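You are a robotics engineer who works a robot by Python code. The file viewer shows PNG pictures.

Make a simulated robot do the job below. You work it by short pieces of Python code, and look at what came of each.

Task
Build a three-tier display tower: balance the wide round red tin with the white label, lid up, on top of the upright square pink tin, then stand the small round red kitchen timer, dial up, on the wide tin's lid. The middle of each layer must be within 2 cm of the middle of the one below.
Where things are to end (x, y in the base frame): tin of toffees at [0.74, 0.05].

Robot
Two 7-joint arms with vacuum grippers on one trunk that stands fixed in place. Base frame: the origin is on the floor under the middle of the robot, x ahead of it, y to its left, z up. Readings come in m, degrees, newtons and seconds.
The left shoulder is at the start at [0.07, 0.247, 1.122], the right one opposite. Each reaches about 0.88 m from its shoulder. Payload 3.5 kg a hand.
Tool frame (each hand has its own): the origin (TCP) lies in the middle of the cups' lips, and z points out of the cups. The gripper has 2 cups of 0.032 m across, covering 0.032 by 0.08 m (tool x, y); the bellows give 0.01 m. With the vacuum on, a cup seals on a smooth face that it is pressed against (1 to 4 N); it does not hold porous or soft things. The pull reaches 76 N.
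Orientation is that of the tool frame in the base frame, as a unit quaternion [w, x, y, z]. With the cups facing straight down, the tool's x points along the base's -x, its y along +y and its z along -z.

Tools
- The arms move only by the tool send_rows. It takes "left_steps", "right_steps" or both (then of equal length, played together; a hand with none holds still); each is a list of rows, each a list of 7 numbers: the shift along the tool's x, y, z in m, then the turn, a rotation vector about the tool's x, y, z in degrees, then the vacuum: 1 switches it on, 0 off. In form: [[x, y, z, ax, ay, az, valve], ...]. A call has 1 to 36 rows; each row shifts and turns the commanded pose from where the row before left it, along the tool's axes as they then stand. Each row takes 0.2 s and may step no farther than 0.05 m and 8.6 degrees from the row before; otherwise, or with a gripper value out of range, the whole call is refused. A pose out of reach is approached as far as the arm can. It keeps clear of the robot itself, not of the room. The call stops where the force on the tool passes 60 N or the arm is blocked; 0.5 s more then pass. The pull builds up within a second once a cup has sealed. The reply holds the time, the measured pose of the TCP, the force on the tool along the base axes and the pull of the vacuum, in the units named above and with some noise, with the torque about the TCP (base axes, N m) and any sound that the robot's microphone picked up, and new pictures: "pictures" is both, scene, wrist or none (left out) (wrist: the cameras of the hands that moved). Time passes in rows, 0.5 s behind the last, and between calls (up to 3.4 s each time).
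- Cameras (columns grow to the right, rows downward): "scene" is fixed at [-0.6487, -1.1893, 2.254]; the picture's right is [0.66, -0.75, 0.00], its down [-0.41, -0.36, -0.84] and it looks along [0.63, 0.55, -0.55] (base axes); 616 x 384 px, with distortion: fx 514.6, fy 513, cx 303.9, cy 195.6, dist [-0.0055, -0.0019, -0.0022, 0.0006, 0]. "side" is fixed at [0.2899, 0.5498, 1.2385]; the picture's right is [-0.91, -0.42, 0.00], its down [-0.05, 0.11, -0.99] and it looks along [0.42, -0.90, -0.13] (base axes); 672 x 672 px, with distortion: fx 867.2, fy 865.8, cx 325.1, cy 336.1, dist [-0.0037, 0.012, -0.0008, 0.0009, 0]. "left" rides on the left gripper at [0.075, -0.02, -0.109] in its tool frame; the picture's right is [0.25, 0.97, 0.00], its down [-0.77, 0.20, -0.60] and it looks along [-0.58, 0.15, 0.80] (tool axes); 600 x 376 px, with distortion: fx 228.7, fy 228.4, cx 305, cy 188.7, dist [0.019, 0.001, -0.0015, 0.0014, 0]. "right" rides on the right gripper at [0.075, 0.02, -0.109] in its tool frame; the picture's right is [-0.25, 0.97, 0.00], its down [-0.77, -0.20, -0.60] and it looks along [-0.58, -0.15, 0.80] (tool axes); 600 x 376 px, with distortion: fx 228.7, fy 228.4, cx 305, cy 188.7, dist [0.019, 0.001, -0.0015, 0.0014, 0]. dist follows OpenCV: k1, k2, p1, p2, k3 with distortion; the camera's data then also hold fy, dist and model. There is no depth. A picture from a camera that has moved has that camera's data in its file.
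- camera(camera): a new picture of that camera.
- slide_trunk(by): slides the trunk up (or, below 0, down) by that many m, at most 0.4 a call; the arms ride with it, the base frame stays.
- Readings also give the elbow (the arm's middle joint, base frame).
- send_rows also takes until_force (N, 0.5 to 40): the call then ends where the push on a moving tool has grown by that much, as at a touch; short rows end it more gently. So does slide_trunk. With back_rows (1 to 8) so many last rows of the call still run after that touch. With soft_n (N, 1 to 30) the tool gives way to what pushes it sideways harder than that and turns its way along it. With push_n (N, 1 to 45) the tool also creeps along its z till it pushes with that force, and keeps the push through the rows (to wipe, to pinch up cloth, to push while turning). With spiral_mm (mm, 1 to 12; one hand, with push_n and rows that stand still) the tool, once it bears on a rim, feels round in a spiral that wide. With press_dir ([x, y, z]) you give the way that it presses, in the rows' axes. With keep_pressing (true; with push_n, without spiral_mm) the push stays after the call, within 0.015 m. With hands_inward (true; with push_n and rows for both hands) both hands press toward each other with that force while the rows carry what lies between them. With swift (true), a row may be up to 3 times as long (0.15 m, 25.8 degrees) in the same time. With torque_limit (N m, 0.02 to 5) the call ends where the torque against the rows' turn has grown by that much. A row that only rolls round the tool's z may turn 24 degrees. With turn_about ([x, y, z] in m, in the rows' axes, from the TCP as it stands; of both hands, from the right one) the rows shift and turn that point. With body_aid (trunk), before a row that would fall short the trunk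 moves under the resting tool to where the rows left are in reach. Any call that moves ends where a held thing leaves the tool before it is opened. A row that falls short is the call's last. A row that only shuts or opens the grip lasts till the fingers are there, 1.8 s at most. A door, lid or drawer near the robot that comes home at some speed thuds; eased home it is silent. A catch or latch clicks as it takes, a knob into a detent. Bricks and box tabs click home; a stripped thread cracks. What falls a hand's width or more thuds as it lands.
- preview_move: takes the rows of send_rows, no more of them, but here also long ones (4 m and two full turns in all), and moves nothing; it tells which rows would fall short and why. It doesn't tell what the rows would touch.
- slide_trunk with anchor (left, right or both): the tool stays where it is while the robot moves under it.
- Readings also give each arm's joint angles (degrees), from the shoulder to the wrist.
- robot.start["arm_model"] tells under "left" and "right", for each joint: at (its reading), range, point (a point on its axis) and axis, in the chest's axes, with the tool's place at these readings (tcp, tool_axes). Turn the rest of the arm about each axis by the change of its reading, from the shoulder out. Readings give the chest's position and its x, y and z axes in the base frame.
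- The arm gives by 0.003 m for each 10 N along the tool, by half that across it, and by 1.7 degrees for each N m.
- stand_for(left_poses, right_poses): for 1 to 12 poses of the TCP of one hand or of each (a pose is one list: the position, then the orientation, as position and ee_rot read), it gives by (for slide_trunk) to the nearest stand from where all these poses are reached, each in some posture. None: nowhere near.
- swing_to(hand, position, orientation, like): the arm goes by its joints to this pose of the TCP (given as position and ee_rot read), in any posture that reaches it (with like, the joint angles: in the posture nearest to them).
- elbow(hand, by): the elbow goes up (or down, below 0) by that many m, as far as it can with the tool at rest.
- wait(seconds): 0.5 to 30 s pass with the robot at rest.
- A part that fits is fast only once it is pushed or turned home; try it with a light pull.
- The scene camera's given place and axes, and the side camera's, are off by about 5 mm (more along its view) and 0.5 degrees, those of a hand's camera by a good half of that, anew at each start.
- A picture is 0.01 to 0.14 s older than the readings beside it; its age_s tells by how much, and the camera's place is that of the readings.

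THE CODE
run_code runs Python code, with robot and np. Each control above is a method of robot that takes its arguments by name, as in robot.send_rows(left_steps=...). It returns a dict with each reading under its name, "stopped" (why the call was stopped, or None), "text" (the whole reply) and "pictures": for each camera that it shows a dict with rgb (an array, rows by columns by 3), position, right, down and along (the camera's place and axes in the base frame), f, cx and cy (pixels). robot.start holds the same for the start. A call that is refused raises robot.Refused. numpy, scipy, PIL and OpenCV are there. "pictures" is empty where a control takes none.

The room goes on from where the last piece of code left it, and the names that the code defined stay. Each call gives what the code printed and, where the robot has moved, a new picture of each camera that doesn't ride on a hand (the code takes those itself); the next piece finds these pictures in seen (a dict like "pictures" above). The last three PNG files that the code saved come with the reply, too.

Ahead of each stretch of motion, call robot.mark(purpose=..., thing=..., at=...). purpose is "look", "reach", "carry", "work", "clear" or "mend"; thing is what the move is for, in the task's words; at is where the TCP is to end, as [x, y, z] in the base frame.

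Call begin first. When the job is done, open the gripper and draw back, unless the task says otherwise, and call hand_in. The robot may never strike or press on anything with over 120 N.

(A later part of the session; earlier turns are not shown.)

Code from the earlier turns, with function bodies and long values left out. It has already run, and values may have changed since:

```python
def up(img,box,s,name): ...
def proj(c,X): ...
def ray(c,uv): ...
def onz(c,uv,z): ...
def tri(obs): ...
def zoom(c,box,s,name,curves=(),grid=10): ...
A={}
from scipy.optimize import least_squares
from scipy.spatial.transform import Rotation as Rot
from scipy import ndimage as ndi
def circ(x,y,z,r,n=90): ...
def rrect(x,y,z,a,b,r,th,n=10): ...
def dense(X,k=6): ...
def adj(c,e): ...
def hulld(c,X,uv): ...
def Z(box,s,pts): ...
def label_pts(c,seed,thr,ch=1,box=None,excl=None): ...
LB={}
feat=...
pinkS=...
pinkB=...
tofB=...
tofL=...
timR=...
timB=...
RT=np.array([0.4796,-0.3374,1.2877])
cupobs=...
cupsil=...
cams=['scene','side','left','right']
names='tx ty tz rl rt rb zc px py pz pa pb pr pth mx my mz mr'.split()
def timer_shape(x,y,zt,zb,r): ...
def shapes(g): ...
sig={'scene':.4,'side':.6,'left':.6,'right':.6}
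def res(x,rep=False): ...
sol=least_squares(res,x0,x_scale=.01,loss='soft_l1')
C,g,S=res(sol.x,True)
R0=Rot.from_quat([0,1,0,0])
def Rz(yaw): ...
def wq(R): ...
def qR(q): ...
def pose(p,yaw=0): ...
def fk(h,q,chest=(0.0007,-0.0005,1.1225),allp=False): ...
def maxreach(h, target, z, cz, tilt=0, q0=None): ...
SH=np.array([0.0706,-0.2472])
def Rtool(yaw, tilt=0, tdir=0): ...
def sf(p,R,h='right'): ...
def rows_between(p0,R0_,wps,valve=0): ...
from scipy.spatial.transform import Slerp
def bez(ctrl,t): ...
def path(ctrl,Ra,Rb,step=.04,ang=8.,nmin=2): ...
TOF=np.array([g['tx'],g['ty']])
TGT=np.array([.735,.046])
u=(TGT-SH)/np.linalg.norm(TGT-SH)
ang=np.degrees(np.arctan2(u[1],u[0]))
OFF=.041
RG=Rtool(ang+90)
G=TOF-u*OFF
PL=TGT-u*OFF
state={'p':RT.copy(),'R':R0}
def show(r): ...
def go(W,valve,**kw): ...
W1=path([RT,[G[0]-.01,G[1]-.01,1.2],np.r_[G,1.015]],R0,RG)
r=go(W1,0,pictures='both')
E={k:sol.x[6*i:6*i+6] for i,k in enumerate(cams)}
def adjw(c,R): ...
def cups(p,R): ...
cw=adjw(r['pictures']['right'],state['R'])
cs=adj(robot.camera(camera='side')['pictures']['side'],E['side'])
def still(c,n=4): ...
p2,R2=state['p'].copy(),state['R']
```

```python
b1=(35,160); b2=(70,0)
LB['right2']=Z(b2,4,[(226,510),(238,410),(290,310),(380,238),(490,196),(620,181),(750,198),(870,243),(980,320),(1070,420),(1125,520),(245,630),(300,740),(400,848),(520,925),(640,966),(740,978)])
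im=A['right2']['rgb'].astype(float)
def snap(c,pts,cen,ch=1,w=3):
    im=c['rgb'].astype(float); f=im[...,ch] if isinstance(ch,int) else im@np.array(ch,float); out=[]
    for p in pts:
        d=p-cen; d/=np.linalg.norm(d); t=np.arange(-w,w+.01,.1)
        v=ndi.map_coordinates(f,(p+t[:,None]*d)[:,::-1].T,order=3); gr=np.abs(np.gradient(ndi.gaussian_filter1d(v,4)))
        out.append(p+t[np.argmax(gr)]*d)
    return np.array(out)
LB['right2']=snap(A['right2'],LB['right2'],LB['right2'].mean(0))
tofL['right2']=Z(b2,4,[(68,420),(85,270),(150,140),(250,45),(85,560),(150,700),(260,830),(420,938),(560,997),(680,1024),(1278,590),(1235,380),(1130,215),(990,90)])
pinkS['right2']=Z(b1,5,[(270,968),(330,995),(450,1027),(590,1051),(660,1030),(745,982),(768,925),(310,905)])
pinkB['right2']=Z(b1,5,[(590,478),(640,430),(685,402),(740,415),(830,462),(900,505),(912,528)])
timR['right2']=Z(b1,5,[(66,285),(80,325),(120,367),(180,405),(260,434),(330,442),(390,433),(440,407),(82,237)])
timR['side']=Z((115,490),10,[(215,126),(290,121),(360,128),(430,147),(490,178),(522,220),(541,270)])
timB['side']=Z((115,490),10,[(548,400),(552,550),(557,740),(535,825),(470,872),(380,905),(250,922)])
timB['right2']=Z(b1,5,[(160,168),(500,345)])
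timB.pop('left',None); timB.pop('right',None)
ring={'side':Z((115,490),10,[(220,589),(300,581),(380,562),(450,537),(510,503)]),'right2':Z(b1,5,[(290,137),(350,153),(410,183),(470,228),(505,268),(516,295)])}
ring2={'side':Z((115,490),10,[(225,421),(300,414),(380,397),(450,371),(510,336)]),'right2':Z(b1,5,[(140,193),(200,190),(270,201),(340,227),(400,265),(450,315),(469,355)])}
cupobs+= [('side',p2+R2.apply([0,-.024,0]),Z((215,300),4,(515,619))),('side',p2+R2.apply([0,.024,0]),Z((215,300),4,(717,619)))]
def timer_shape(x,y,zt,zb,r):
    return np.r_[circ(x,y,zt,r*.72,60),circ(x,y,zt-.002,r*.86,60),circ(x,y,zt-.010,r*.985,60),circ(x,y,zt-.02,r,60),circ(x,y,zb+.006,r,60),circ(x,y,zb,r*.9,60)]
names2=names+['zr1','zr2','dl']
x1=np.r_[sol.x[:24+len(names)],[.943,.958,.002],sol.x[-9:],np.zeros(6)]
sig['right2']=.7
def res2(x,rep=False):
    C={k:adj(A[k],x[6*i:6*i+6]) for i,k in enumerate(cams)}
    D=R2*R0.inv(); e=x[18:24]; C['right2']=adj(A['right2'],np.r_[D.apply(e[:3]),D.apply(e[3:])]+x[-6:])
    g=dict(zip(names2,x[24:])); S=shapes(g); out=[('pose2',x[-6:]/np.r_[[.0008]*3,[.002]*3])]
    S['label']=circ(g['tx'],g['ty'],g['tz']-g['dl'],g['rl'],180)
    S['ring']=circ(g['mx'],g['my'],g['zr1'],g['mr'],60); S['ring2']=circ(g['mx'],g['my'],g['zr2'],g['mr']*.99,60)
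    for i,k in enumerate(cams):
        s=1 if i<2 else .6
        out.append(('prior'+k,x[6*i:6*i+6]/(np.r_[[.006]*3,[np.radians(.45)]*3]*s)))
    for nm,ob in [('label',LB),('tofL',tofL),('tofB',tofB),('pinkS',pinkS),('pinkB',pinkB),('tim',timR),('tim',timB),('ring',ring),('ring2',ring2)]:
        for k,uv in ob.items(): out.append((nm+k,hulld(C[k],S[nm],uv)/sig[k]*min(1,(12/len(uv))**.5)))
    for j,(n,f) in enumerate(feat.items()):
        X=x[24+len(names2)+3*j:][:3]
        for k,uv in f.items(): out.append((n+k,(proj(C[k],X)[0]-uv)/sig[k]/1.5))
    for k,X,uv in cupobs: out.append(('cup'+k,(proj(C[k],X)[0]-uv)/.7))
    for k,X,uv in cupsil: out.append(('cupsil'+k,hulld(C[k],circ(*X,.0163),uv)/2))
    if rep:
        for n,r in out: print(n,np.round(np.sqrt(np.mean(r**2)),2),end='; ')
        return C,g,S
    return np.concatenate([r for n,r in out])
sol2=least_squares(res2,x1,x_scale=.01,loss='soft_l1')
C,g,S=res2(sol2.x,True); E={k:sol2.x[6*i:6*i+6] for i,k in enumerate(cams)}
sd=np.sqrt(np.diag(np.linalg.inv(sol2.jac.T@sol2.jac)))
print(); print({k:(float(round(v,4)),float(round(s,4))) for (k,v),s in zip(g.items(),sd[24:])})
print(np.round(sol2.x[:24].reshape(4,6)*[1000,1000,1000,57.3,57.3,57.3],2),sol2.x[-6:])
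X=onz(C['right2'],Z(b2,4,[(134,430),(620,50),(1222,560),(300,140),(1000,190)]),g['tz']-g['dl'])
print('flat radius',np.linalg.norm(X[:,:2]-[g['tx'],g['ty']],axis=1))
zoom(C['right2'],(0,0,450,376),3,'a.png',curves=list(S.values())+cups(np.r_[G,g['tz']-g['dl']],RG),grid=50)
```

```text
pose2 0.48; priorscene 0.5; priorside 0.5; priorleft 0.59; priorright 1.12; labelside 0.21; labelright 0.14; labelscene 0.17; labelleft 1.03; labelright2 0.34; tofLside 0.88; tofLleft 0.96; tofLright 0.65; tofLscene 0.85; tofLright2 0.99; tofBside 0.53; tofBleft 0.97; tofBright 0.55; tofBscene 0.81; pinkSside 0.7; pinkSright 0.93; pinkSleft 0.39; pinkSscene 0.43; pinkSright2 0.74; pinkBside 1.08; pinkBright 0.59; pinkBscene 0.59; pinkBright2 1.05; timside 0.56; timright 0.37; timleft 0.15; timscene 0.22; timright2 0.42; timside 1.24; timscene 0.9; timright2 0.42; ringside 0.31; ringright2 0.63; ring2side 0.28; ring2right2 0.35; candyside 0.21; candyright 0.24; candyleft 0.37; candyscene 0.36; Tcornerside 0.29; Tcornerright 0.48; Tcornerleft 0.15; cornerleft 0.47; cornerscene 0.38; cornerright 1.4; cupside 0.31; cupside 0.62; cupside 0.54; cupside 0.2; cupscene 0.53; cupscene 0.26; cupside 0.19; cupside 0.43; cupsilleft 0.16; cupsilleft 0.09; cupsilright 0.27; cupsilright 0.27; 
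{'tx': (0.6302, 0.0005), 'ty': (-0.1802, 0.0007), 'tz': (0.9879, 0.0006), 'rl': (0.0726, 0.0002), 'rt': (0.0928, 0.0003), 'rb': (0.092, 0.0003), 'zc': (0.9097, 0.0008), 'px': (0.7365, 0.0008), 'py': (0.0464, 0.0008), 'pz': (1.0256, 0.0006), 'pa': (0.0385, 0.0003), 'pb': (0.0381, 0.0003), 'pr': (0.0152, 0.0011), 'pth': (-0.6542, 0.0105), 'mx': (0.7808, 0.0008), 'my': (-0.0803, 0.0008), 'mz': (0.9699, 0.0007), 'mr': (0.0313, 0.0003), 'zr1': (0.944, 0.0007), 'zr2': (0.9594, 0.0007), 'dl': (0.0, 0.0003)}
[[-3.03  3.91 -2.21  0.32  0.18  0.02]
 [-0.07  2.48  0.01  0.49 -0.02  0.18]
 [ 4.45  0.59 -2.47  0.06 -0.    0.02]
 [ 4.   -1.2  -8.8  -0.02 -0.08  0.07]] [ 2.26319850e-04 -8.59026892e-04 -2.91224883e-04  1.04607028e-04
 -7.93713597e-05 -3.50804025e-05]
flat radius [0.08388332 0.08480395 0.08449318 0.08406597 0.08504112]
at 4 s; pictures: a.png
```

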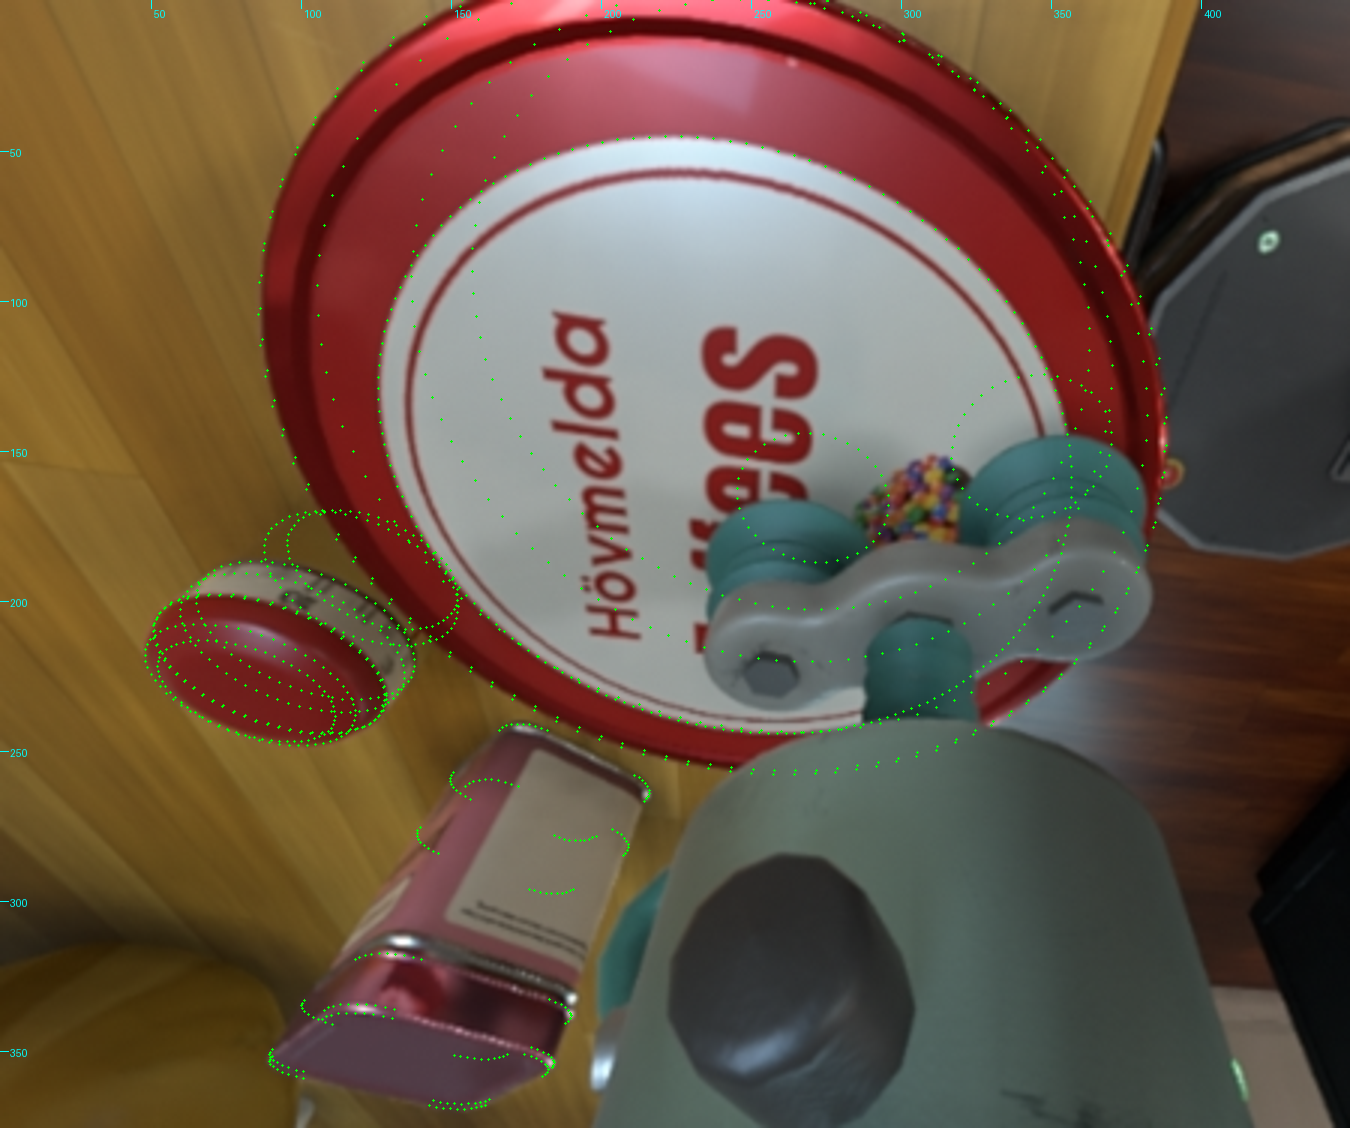

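```python
TOF=np.array([g['tx'],g['ty']]); G=TOF-u*.0405
W=[(np.r_[G,z],RG) for z in [1.005,.996,.991,.988,.985,.982,.980]]
r=go(W,1,until_force=5,pictures='wrist')
zoom(r['pictures']['right'],(0,0,600,376),2,'a.png',grid=50)
cs=adj(still('side',2),E['side'])
zoom(cs,(215,340,445,620),4,'b.png',curves=cups(state['p'],state['R']))
```

```text
stopped stopped in row 6 (right hand): the force on the tool changed by as much as was asked; the commanded pose now lies on the row's line, as far along as the tool got
time 5.9
right_position [0.5925, -0.1968, 0.9894]
right_ee_rot [-0.003, 0.837, -0.547, 0.0]
right_force [0.7, 0.8, 0.2]
right_moment [0.0, -0.05, -0.03]
right_pull 75.3
right_joint angles [139.7, -0.4, 8.9, 91.1, 7.8, -48.4, -112.5]
right_elbow [0.3206, -0.2398, 1.3716]
chest position [-0.0015, -0.0009, 1.1219]
  * right joints allow a turn about the tool's z of [320.0, -80.0]
  * stopped in row 6 (right hand) the force on the tool changed by as much as was asked; the commanded pose now lies on the row's line, as far along as the tool got
at 6 s; pictures: scene, side, a.png, b.png
```

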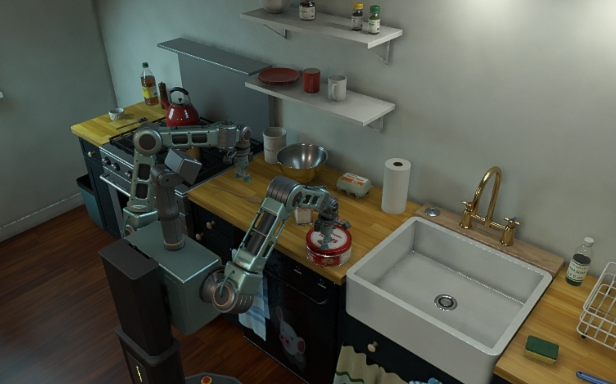

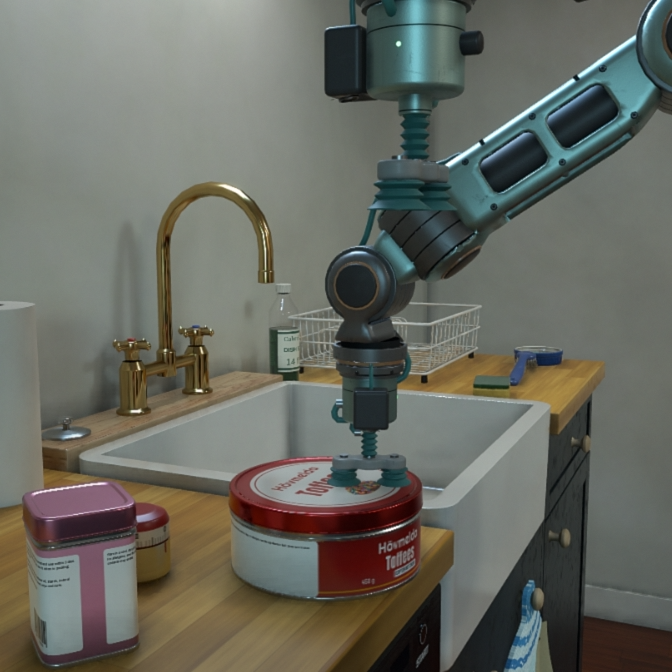

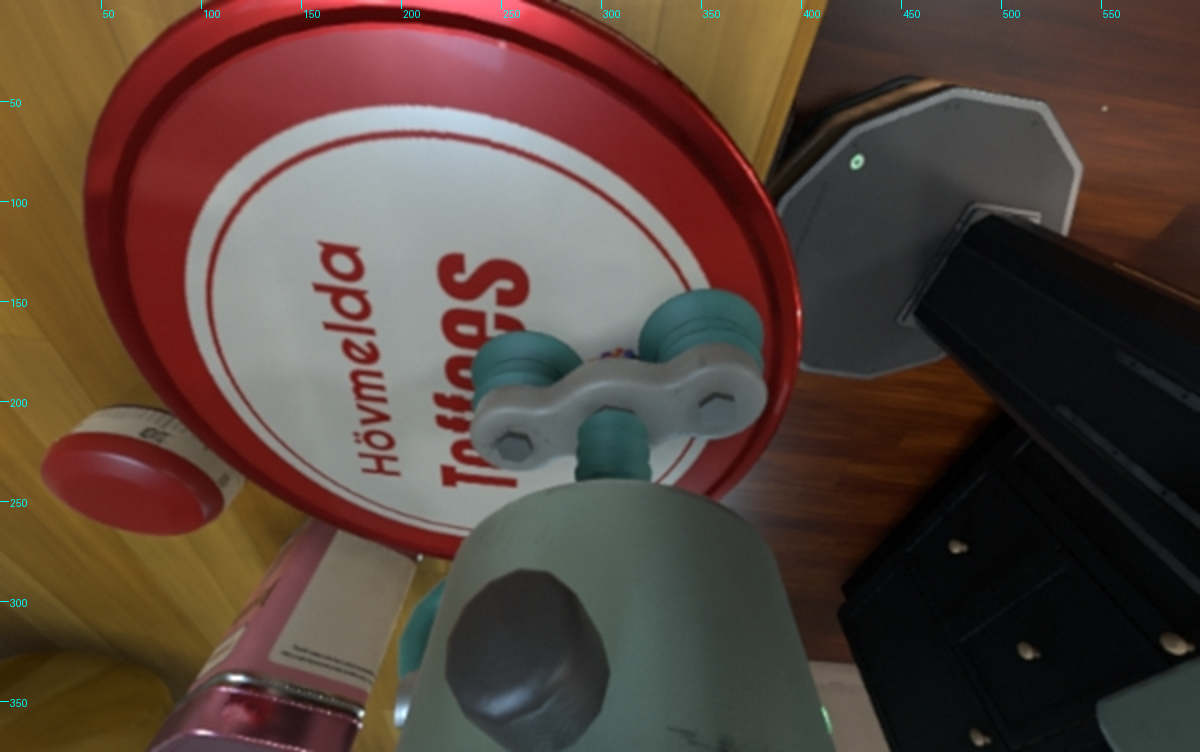

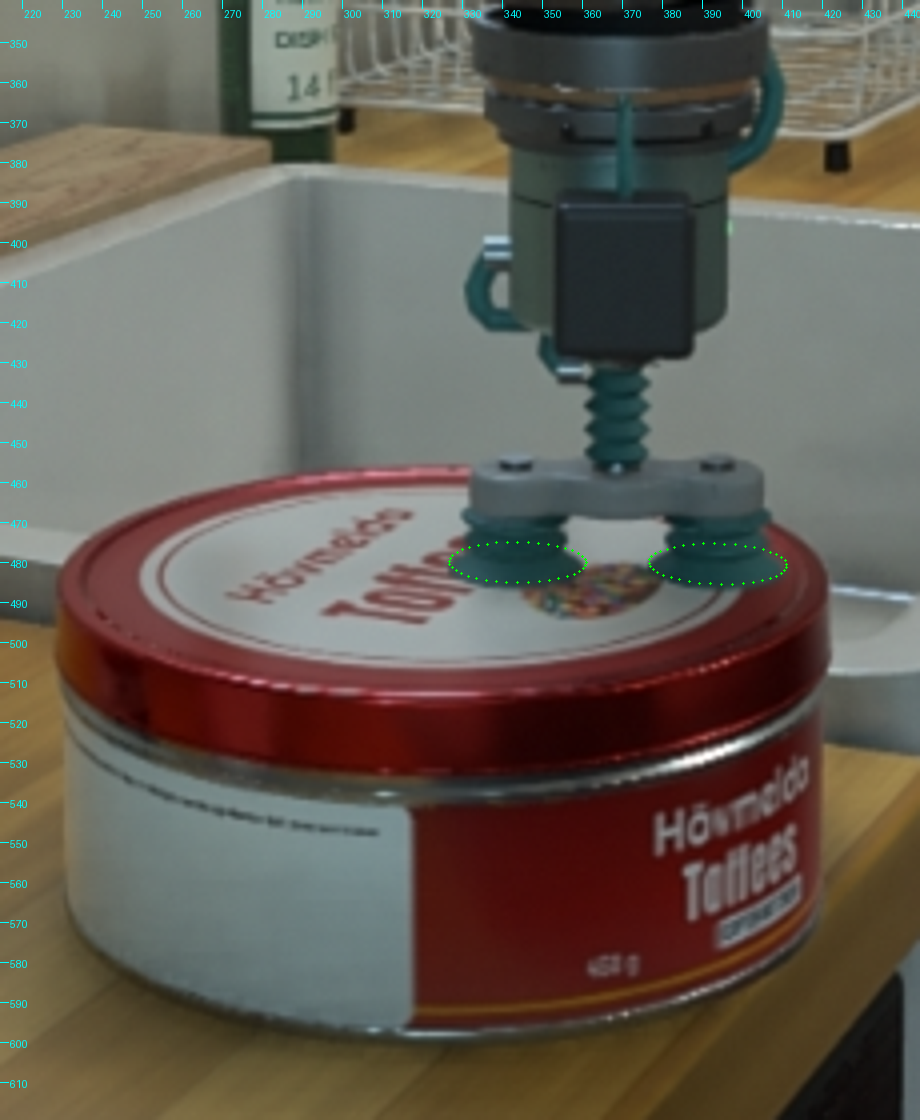

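```python
A['held0']=r['pictures']['right']; ph0,Rh0=state['p'].copy(),state['R']
robot.mark(purpose='carry',thing='wide round red tin',at=[.698,.030,1.105])
r=robot.slide_trunk(by=0.03); show(r)
zoom(still('right',2),(0,0,600,376),2,'a.png',grid=50)
cs=adj(still('side',2),E['side'])
zoom(cs,(215,320,445,620),4,'b.png',curves=cups(state['p'],state['R']))
```

```text
stopped None
time 6.9
right_position [0.5927, -0.196, 1.0189]
right_ee_rot [0.0, 0.837, -0.547, -0.001]
right_force [0.1, 0.7, -3.3]
right_moment [-0.11, 0.13, 0.01]
right_pull 75.7
right_joint angles [139.6, -0.7, 8.8, 91.0, 7.7, -48.7, -112.3]
right_elbow [0.3268, -0.2382, 1.4056]
chest position [0.0, 0.0006, 1.1528]
at 7 s; pictures: scene, side, a.png, b.png
```

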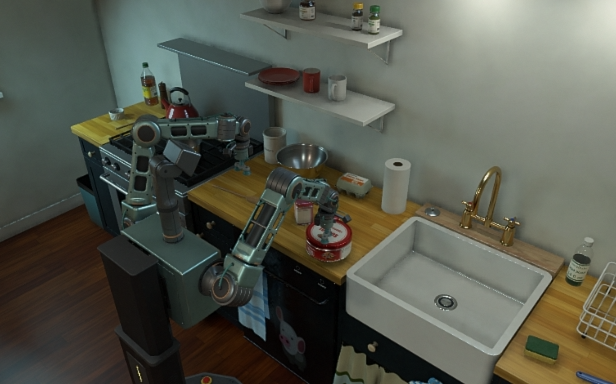

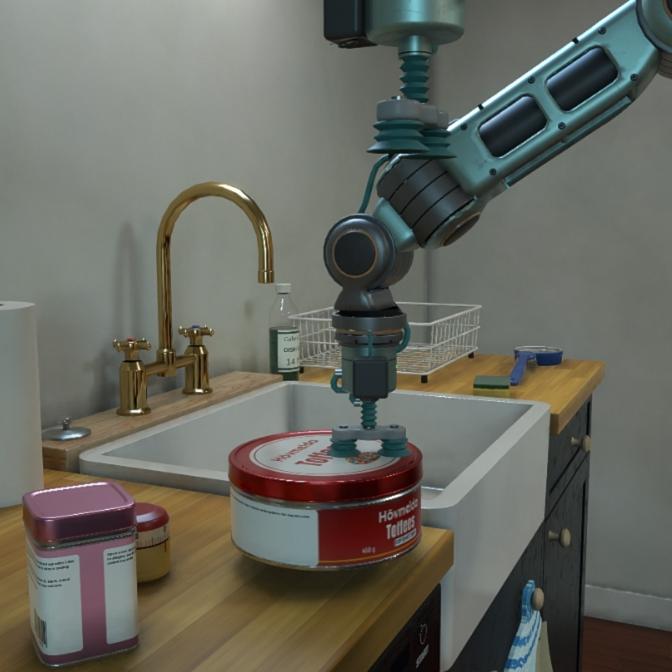

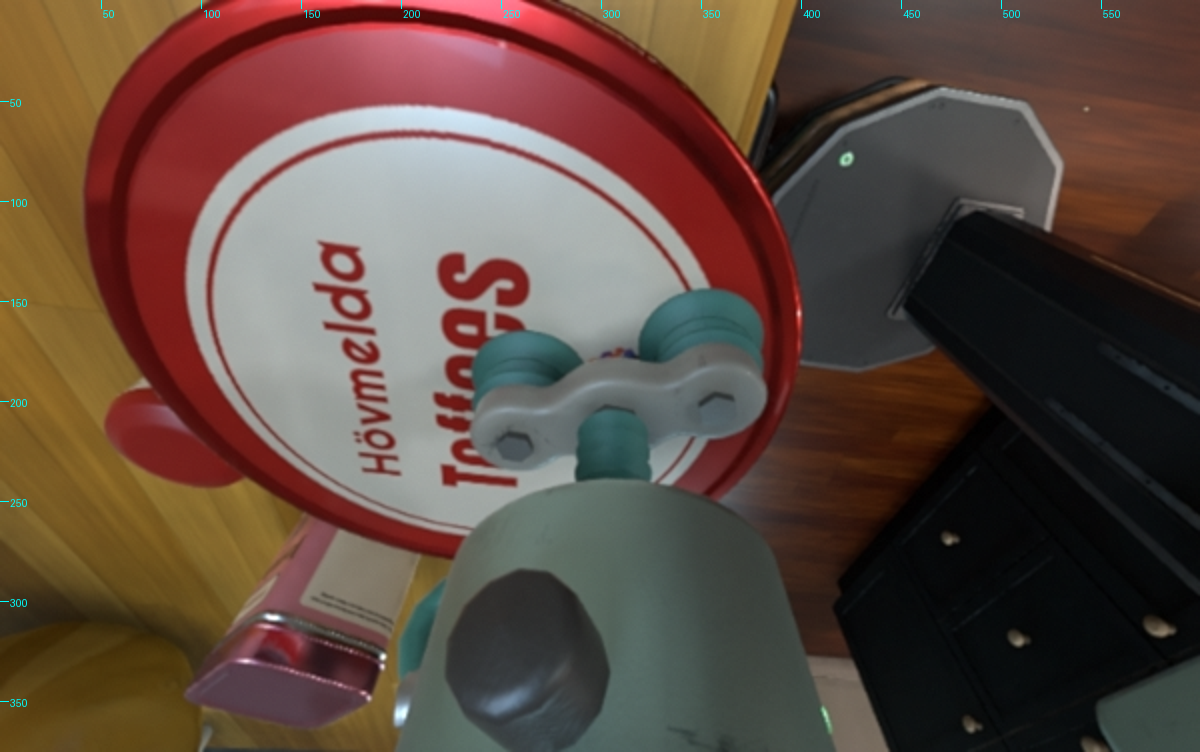

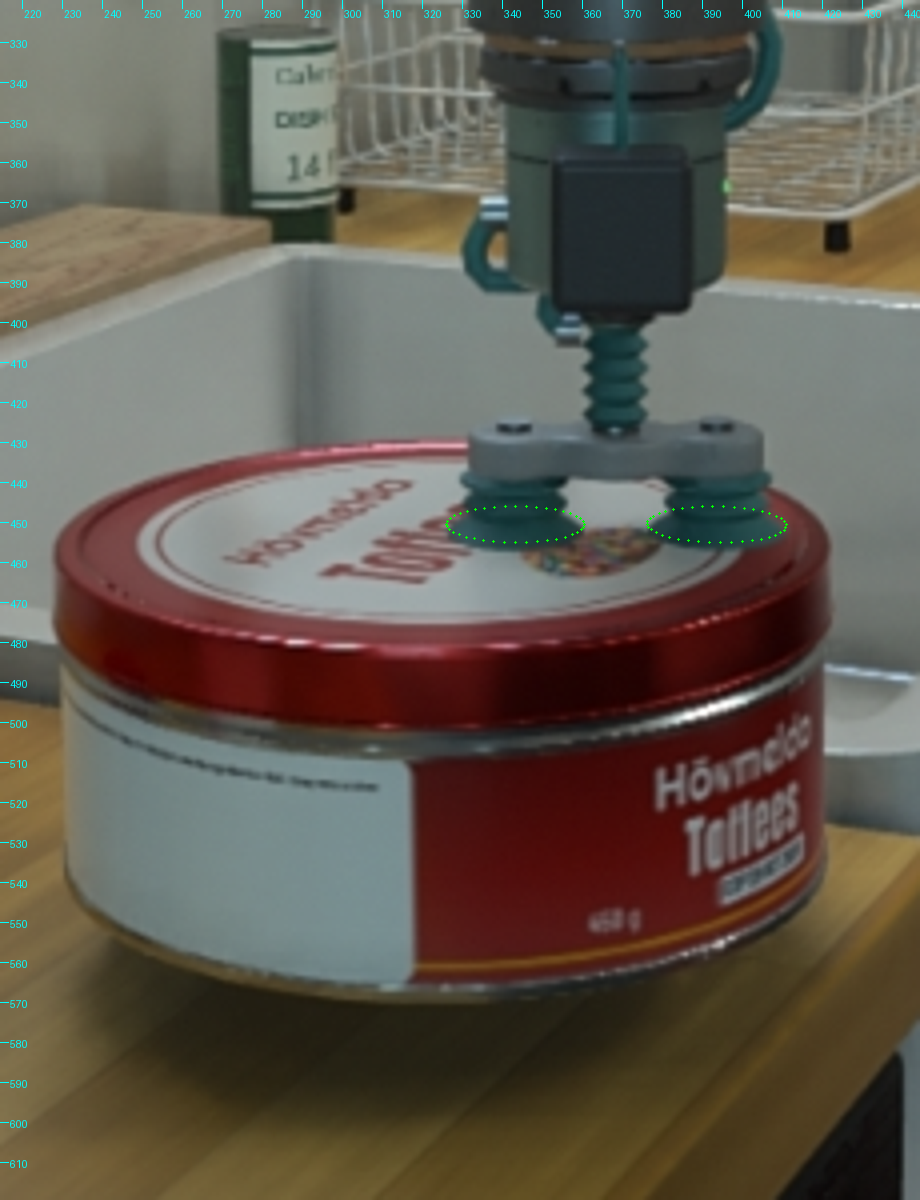

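```python
r=robot.slide_trunk(by=0.135); show(r)
def label_in_wrist(c,z):
    # centre of the white label on the plane z, from the hand camera
    im=c['rgb'].astype(float); m=(im[...,1]>95)&(np.abs(im[...,0]-im[...,1])<25)
    pts=[]
    return m
cw=adjw(still('right',2),state['R'])
pts=Z((0,0),2,[(185,280),(215,190),(300,125),(410,103),(520,120),(620,175),(690,255),(205,375),(270,462),(360,520),(440,537)])
pts=snap(cw,pts,pts.mean(0)); X=onz(cw,pts,state['p'][2]-.001)
f=least_squares(lambda c:np.linalg.norm(X[:,:2]-c[:2],axis=1)-c[2],[.63,-.18,.07]); print(f.x,np.abs(f.fun).max())
offv=f.x[:2]-state['p'][:2]; print('offset',offv,np.linalg.norm(offv))
TGT=np.array([.7355,.0462]); PL=TGT-offv; print(PL,np.linalg.norm(PL-SH))
p=state['p']
W=path([p,np.r_[(p[:2]+PL)/2,1.15],np.r_[PL,1.125]],state['R'],RG,step=.03)
t=robot.preview_move(right_steps=rows_between(p,state['R'],W+[(np.r_[PL,1.11],RG),(np.r_[PL,1.10],RG)],1))['text']; print(len(W),t)
if t.startswith('every') and abs(np.linalg.norm(offv)-.041)<.004 and r['right_pull']>60:
    r=go(W,1,pictures='wrist')
    zoom(r['pictures']['right'],(0,0,600,376),2,'a.png',grid=50)
    cs=adj(still('side',2),E['side'])
    zoom(cs,(0,300,260,672),3,'b.png',curves=[circ(*TGT,1.124,g['rt']),circ(*TGT,1.124-.078,g['rb']),S['pinkS']])
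    zoom(still('left',2),(0,0,600,376),2,'c.png',grid=50)
```

```text
stopped None
time 9.1
right_position [0.594, -0.1949, 1.1531]
right_ee_rot [-0.001, 0.839, -0.544, 0.0]
right_force [-0.1, -0.2, -2.8]
right_moment [-0.13, 0.12, 0.01]
right_pull 75.6
right_joint angles [139.6, -0.8, 8.5, 91.0, 7.2, -48.5, -112.6]
right_elbow [0.3264, -0.237, 1.5396]
chest position [0.0006, 0.0004, 1.2874]
[ 0.63053597 -0.17453068  0.07536131] 0.005291459859767256
offset [0.03653597 0.02036932] 0.04183044852892094
[0.69896403 0.02583068] 0.6851183146476773
11 every row is in reach
stopped None
time 12.0
right_position [0.6979, 0.0241, 1.1259]
right_ee_rot [-0.002, 0.837, -0.547, -0.001]
right_force [-0.2, 0.7, -2.9]
right_moment [-0.16, 0.13, -0.01]
right_pull 75.5
right_joint angles [107.7, -22.7, 9.1, 28.8, 8.1, -77.3, -97.3]
right_elbow [0.3921, -0.1091, 1.3601]
chest position [-0.0002, -0.0003, 1.2883]
  * right joints allow a turn about the tool's z of [280.0, -110.0]
at 12 s; pictures: scene, side, a.png, b.png, c.png
```

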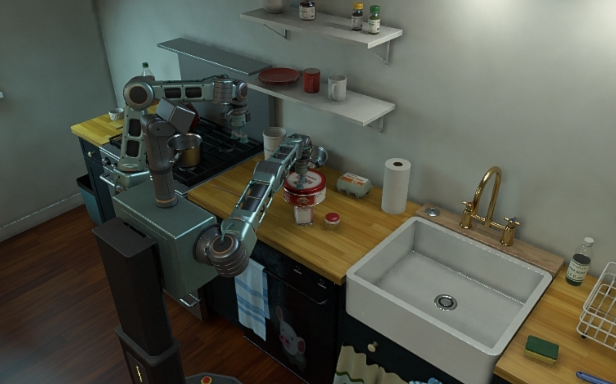

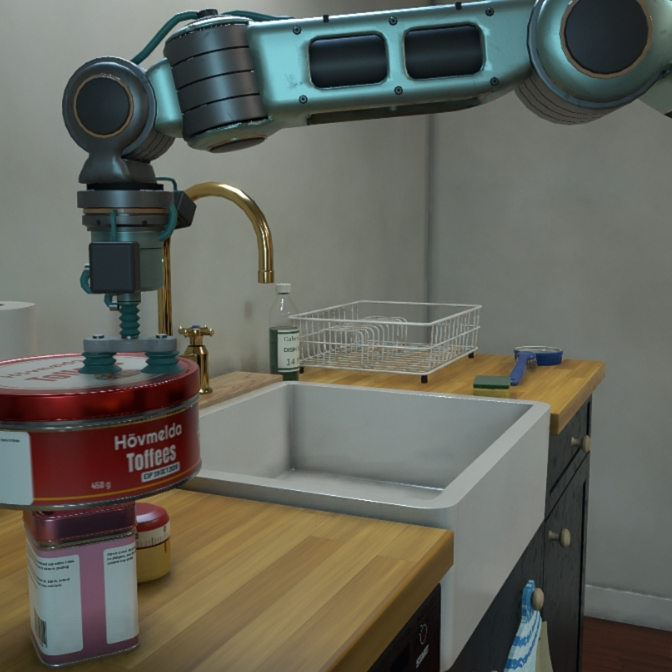

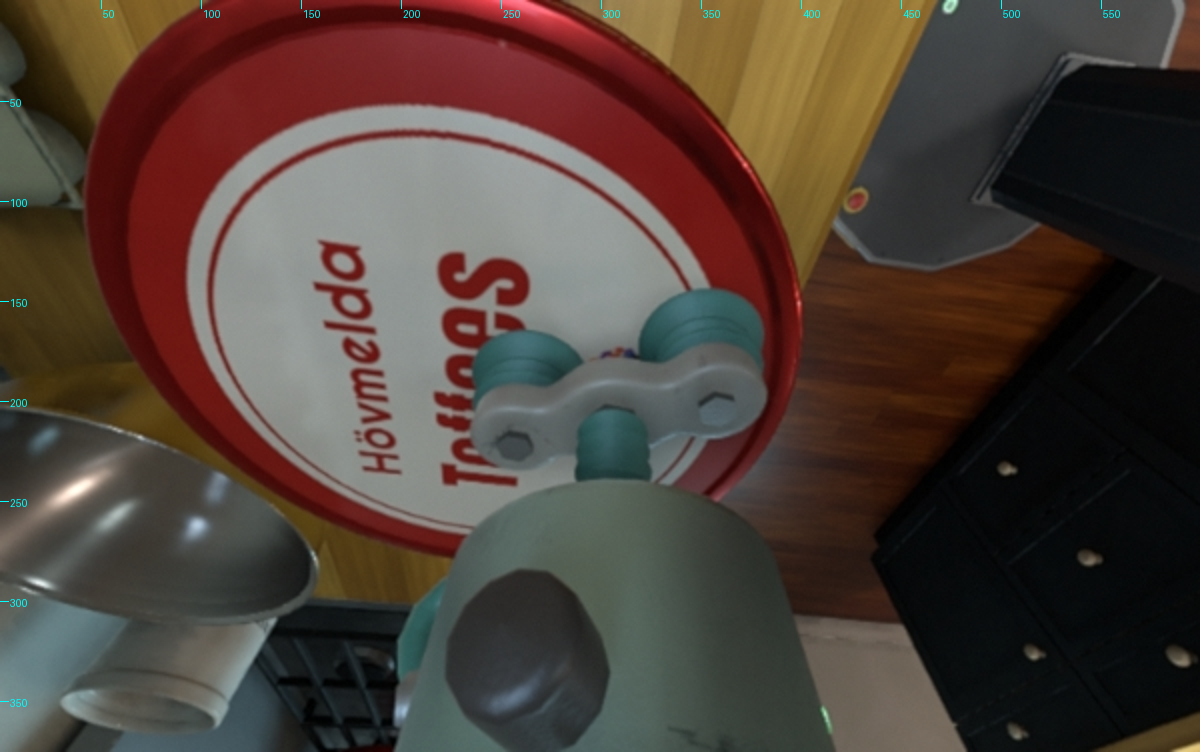

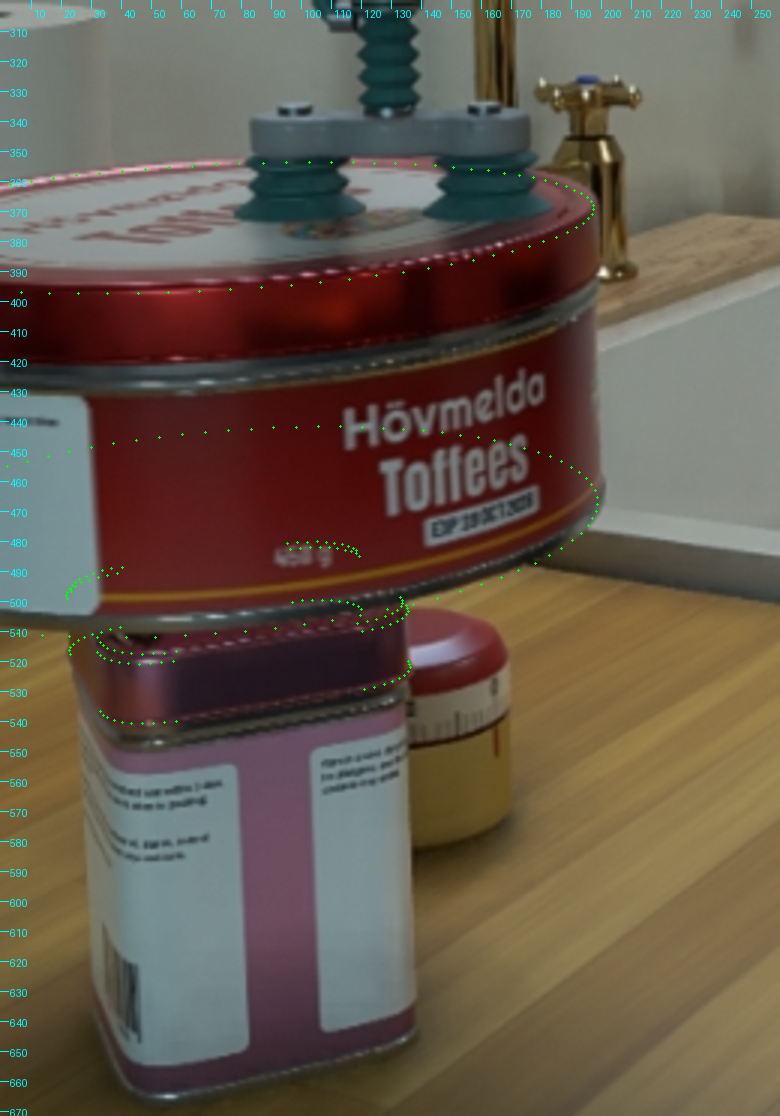

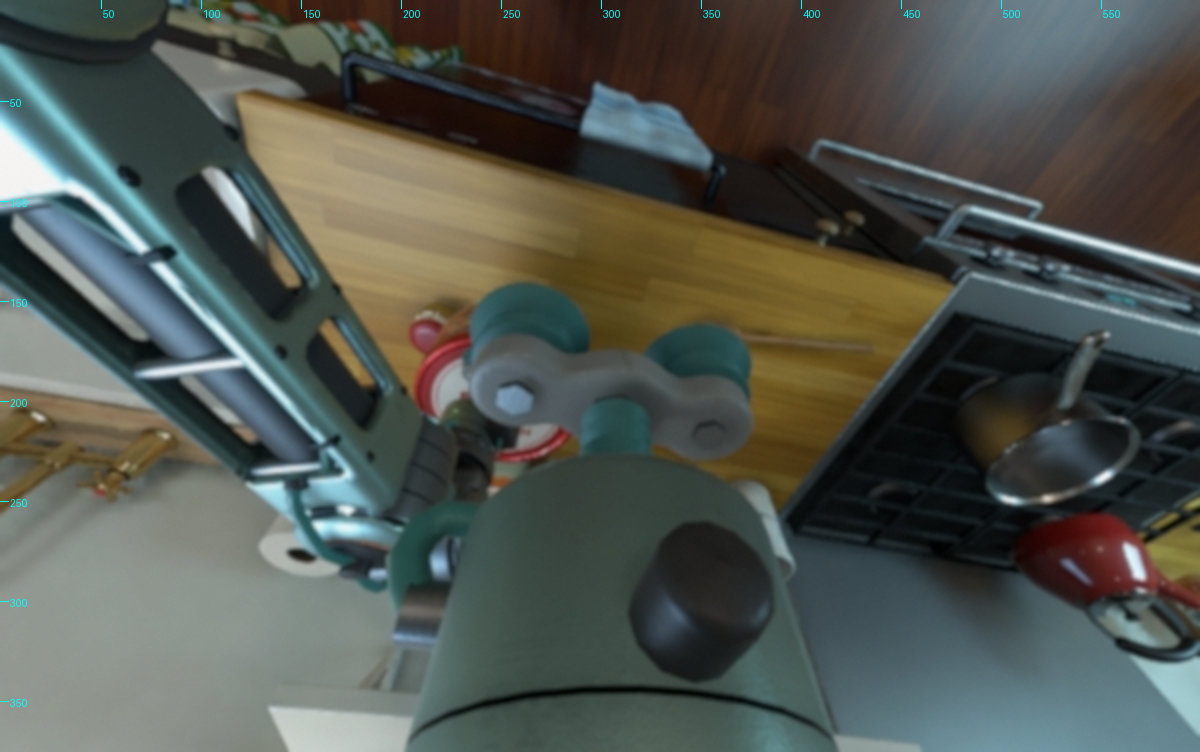

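```python
cw=adjw(still('right',3),state['R'])
pts=Z((0,0),2,[(186,280),(215,190),(300,127),(410,104),(520,120),(620,175),(690,255),(205,370),(270,457),(360,512),(440,533)])
pts=snap(cw,pts,pts.mean(0),w=4)
for dz in [0,.001,.002]:
    X=onz(cw,pts,state['p'][2]-dz)
    f=least_squares(lambda c:np.linalg.norm(X[:,:2]-c[:2],axis=1)-c[2],[.73,.04,.07]); print(f.x,np.round(f.fun*1000,1),f.x[:2]-state['p'][:2])
print(TOF-ph0[:2])
PL=np.array([.6975,.029])
W=[(np.r_[PL+(state['p'][:2]-PL)*k,z],RG) for k,z in [(.4,1.119),(0,1.113),(0,1.110),(0,1.108),(0,1.106),(0,1.104),(0,1.102),(0,1.100),(0,1.098)]]
print(robot.preview_move(right_steps=rows_between(state['p'],state['R'],W,1))['text'])
```

```text
[0.73588073 0.04332683 0.07269498] [-0.2 -0.1  0.  -0.   0.1  0.1  0.  -0.2  0.7  0.1 -0.4] [0.03798073 0.01922683]
[0.73613218 0.0442022  0.07339859] [-0.2 -0.1  0.  -0.   0.1  0.1  0.  -0.2  0.7  0.1 -0.4] [0.03823218 0.0201022 ]
[0.73638364 0.04507758 0.07410219] [-0.2 -0.1  0.  -0.   0.1  0.1  0.  -0.2  0.7  0.1 -0.4] [0.03848364 0.02097758]
[0.03767637 0.01659846]
every row is in reach
at 12 s; pictures: scene, side
```

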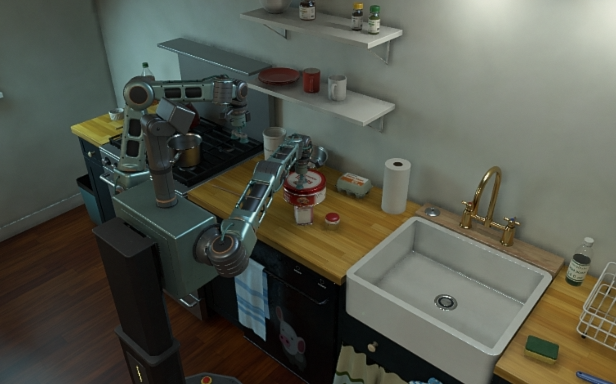

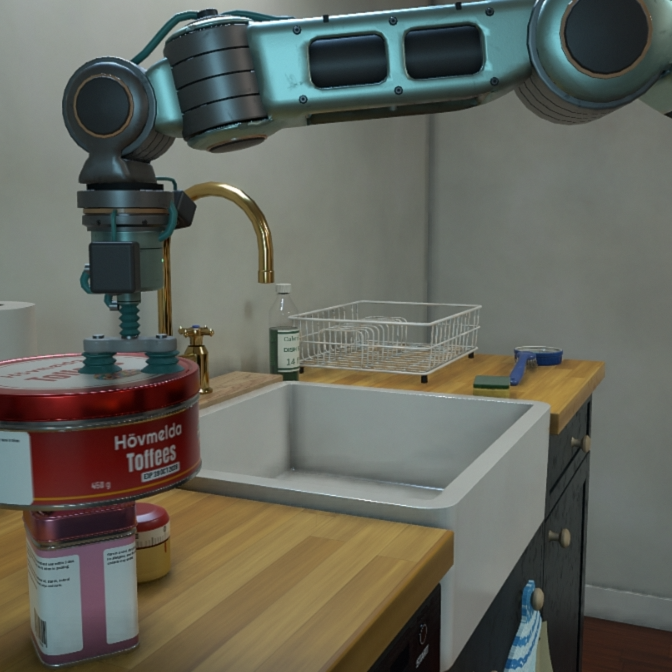

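```python
PL=np.array([.6978,.0283])
W=[(np.r_[PL+(state['p'][:2]-PL)*k,z],RG) for k,z in [(.4,1.119),(0,1.113),(0,1.110),(0,1.108),(0,1.1065),(0,1.105),(0,1.1035),(0,1.102),(0,1.1005),(0,1.099)]]
r=go(W,1,until_force=3.5,pictures='wrist')
cs=adj(still('side',2),E['side'])
zoom(cs,(0,300,260,672),3,'b.png',curves=[circ(g['px'],g['py'],g['pz']+.078,g['rt']),circ(g['px'],g['py'],g['pz']+.001,g['rb']),S['pinkB']])
```

```text
stopped stopped in row 8 (right hand): the force on the tool changed by as much as was asked; the commanded pose now lies on the row's line, as far along as the tool got
time 14.3
right_position [0.6977, 0.0282, 1.1073]
right_ee_rot [0.001, 0.838, -0.546, 0.003]
right_force [-1.2, -1.3, -1.7]
right_moment [-0.03, 0.09, 0.02]
right_pull 75.8
right_joint angles [105.6, -23.4, 8.0, 28.1, 7.8, -76.0, -96.7]
right_elbow [0.3929, -0.1043, 1.3464]
chest position [-0.0004, -0.0002, 1.2883]
  * right joints allow a turn about the tool's z of [270.0, -100.0]
  * stopped in row 8 (right hand) the force on the tool changed by as much as was asked; the commanded pose now lies on the row's line, as far along as the tool got
at 14 s; pictures: scene, side, b.png
```

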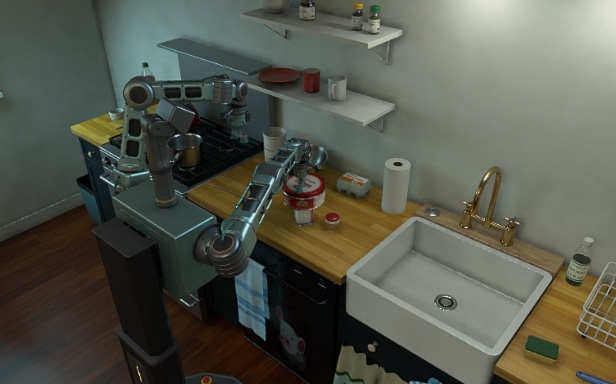

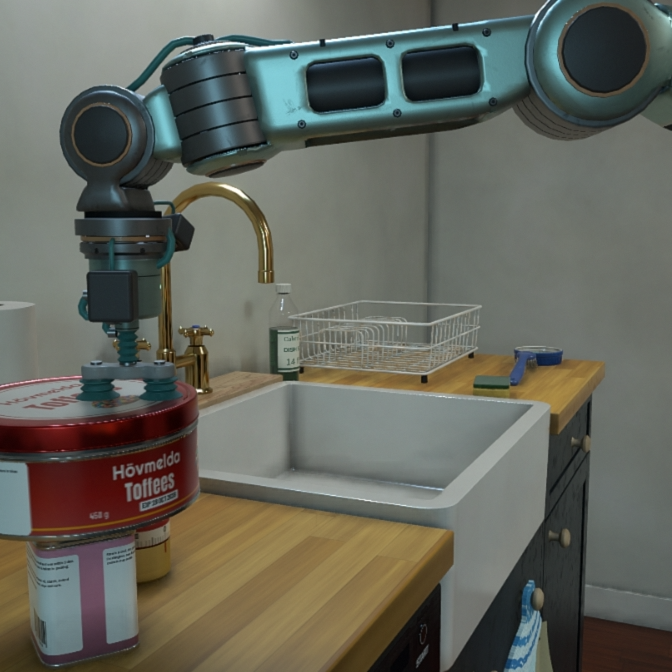

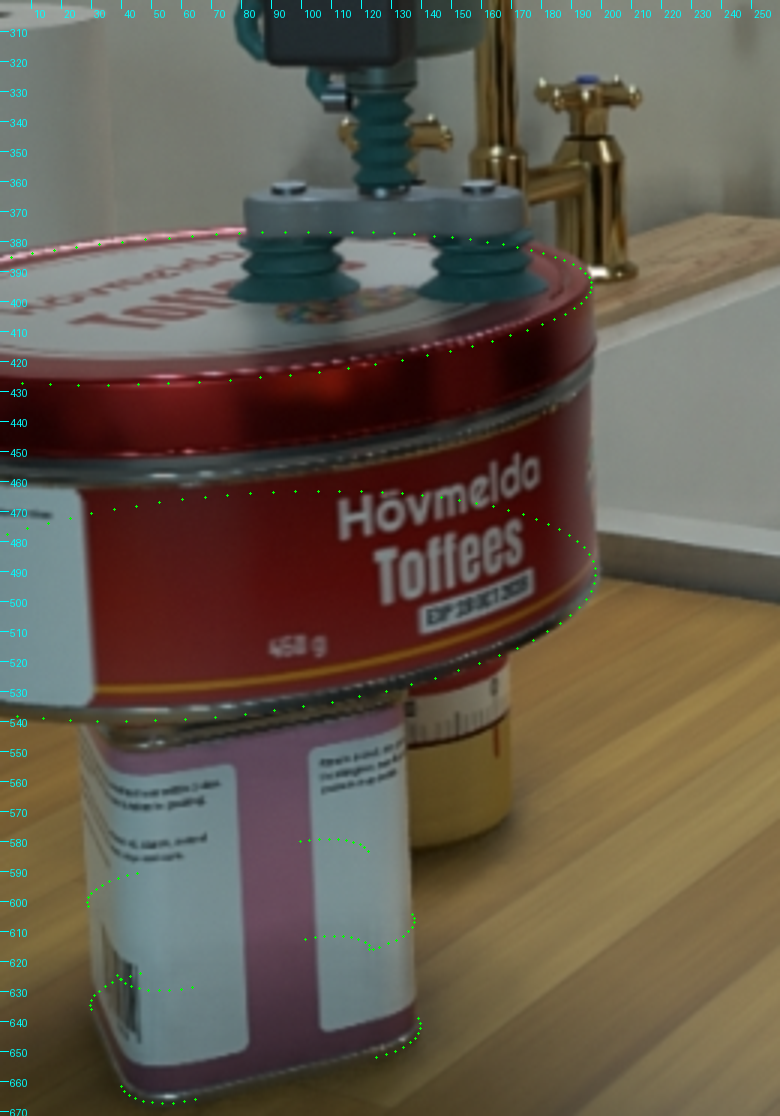

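```python
def box(x0,x1,y0,y1,h0,h1):
    return np.array([[x,y,-h] for x in np.linspace(x0,x1,5) for y in np.linspace(y0,y1,7) for h in np.linspace(h0,h1,5)])
GP=np.concatenate([circ(0,.024,0,.0165,24),circ(0,-.024,0,.0165,24)]+[circ(0,0,-h,.0265,36) for h in(.06,.08,.1)]+[circ(0,0,-h,.036,36) for h in(.108,.125,.14)]+[circ(0,0,-h,.052,36) for h in(.155,.19)]
  +[box(-.046,-.026,-.016,.016,.06,.097),box(-.01,.01,-.038,-.026,.06,.085),box(-.01,.01,.026,.041,.1,.13),box(.07,.115,0,.045,.105,.148)])
TW=np.array([g['px'],g['py']]); TIM=np.array([g['mx'],g['my'],g['mz']+.001])
def clear(p,R):
    X=p+R.apply(GP); dr=np.linalg.norm(X[:,:2]-TW,axis=1)-.093; dz=np.maximum(X[:,2]-1.105,1.025-X[:,2])
    return np.where((dr>0)|(dz>0),np.hypot(np.maximum(dr,0),np.maximum(dz,0)),np.maximum(dr,dz)).min()
def tcp_for(cup,R): return cup-R.apply([0,-.024,0])
def wd(p,R,cz):
    w=p-R.apply([0,0,.19]); return np.linalg.norm(w-np.r_[SH,cz])
for yaw in [125,135,145,155]:
    for tilt,td in [(5,13),(6,13),(7,13),(7,30),(8,13),(8,30)]:
        R=Rtool(yaw,tilt,td); p=tcp_for(TIM-[.002,.001,0],R)
        print(yaw,tilt,td,'clear %.4f'%clear(p,R),'sweep %.4f'%min(clear(p+[0,0,z],R) for z in np.arange(0,.16,.01)),'wrist %.4f'%wd(p,R,1.16))
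```

```text
125 5 13 clear 0.0028 sweep 0.0028 wrist 0.6887
125 6 13 clear 0.0030 sweep 0.0030 wrist 0.6854
125 7 13 clear 0.0032 sweep 0.0032 wrist 0.6822
125 7 30 clear 0.0052 sweep 0.0052 wrist 0.6833
125 8 13 clear 0.0034 sweep 0.0034 wrist 0.6789
125 8 30 clear 0.0057 sweep 0.0057 wrist 0.6802
135 5 13 clear 0.0089 sweep 0.0089 wrist 0.6906
135 6 13 clear 0.0092 sweep 0.0092 wrist 0.6873
135 7 13 clear 0.0094 sweep 0.0094 wrist 0.6841
135 7 30 clear 0.0114 sweep 0.0114 wrist 0.6852
135 8 13 clear 0.0097 sweep 0.0097 wrist 0.6808
135 8 30 clear 0.0119 sweep 0.0119 wrist 0.6822
145 5 13 clear 0.0161 sweep 0.0161 wrist 0.6932
145 6 13 clear 0.0163 sweep 0.0163 wrist 0.6899
145 7 13 clear 0.0166 sweep 0.0166 wrist 0.6866
145 7 30 clear 0.0185 sweep 0.0185 wrist 0.6878
145 8 13 clear 0.0169 sweep 0.0169 wrist 0.6834
145 8 30 clear 0.0191 sweep 0.0191 wrist 0.6848
155 5 13 clear 0.0211 sweep 0.0211 wrist 0.6963
155 6 13 clear 0.0208 sweep 0.0208 wrist 0.6930
155 7 13 clear 0.0206 sweep 0.0206 wrist 0.6897
155 7 30 clear 0.0246 sweep 0.0246 wrist 0.6910
155 8 13 clear 0.0203 sweep 0.0203 wrist 0.6865
155 8 30 clear 0.0251 sweep 0.0250 wrist 0.6879
at 14 s; pictures: none, as the robot has not moved
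```

```python
p=state['p'].copy(); Rn=state['R']
robot.mark(purpose='clear',thing='wide round red tin',at=[.697,.025,1.13])
W=[(p-[0,0,.001],Rn,1)]+[(p-[0,0,.001],Rn,0)]*3+[(p+[0,0,.003],Rn,0),(p+[0,-.001,.012],Rn,0),(p+[-.001,-.003,.023],Rn,0)]
print(robot.preview_move(right_steps=rows_between(p,Rn,W))['text'])
r=go(W,0,pictures='wrist')
cs=adj(still('side',2),E['side'])
cur=[circ(g['px'],g['py'],g['pz']+.078,g['rt']),circ(g['px'],g['py'],g['pz']+.001,g['rb']),S['pinkB'],circ(g['px'],g['py'],g['pz']+.078,g['rl'])]
zoom(cs,(0,300,260,672),3,'b.png',curves=cur)
cw=adjw(still('right',3),state['R']); zoom(cw,(0,0,600,376),2,'a.png',curves=cur,grid=50)
```

```text
every row is in reach
stopped None
time 16.4
right_position [0.6969, 0.025, 1.1289]
right_ee_rot [0.001, 0.838, -0.546, 0.003]
right_force [-0.2, 0.4, -0.7]
right_moment [-0.01, 0.03, -0.01]
right_pull 0.1
right_joint angles [108.4, -22.9, 8.8, 29.4, 7.4, -77.2, -96.4]
right_elbow [0.3927, -0.1017, 1.359]
chest position [-0.0005, -0.0003, 1.2883]
  * right joints allow a turn about the tool's z of [10.0, -110.0]
at 16 s; pictures: scene, side, b.png, a.png
```

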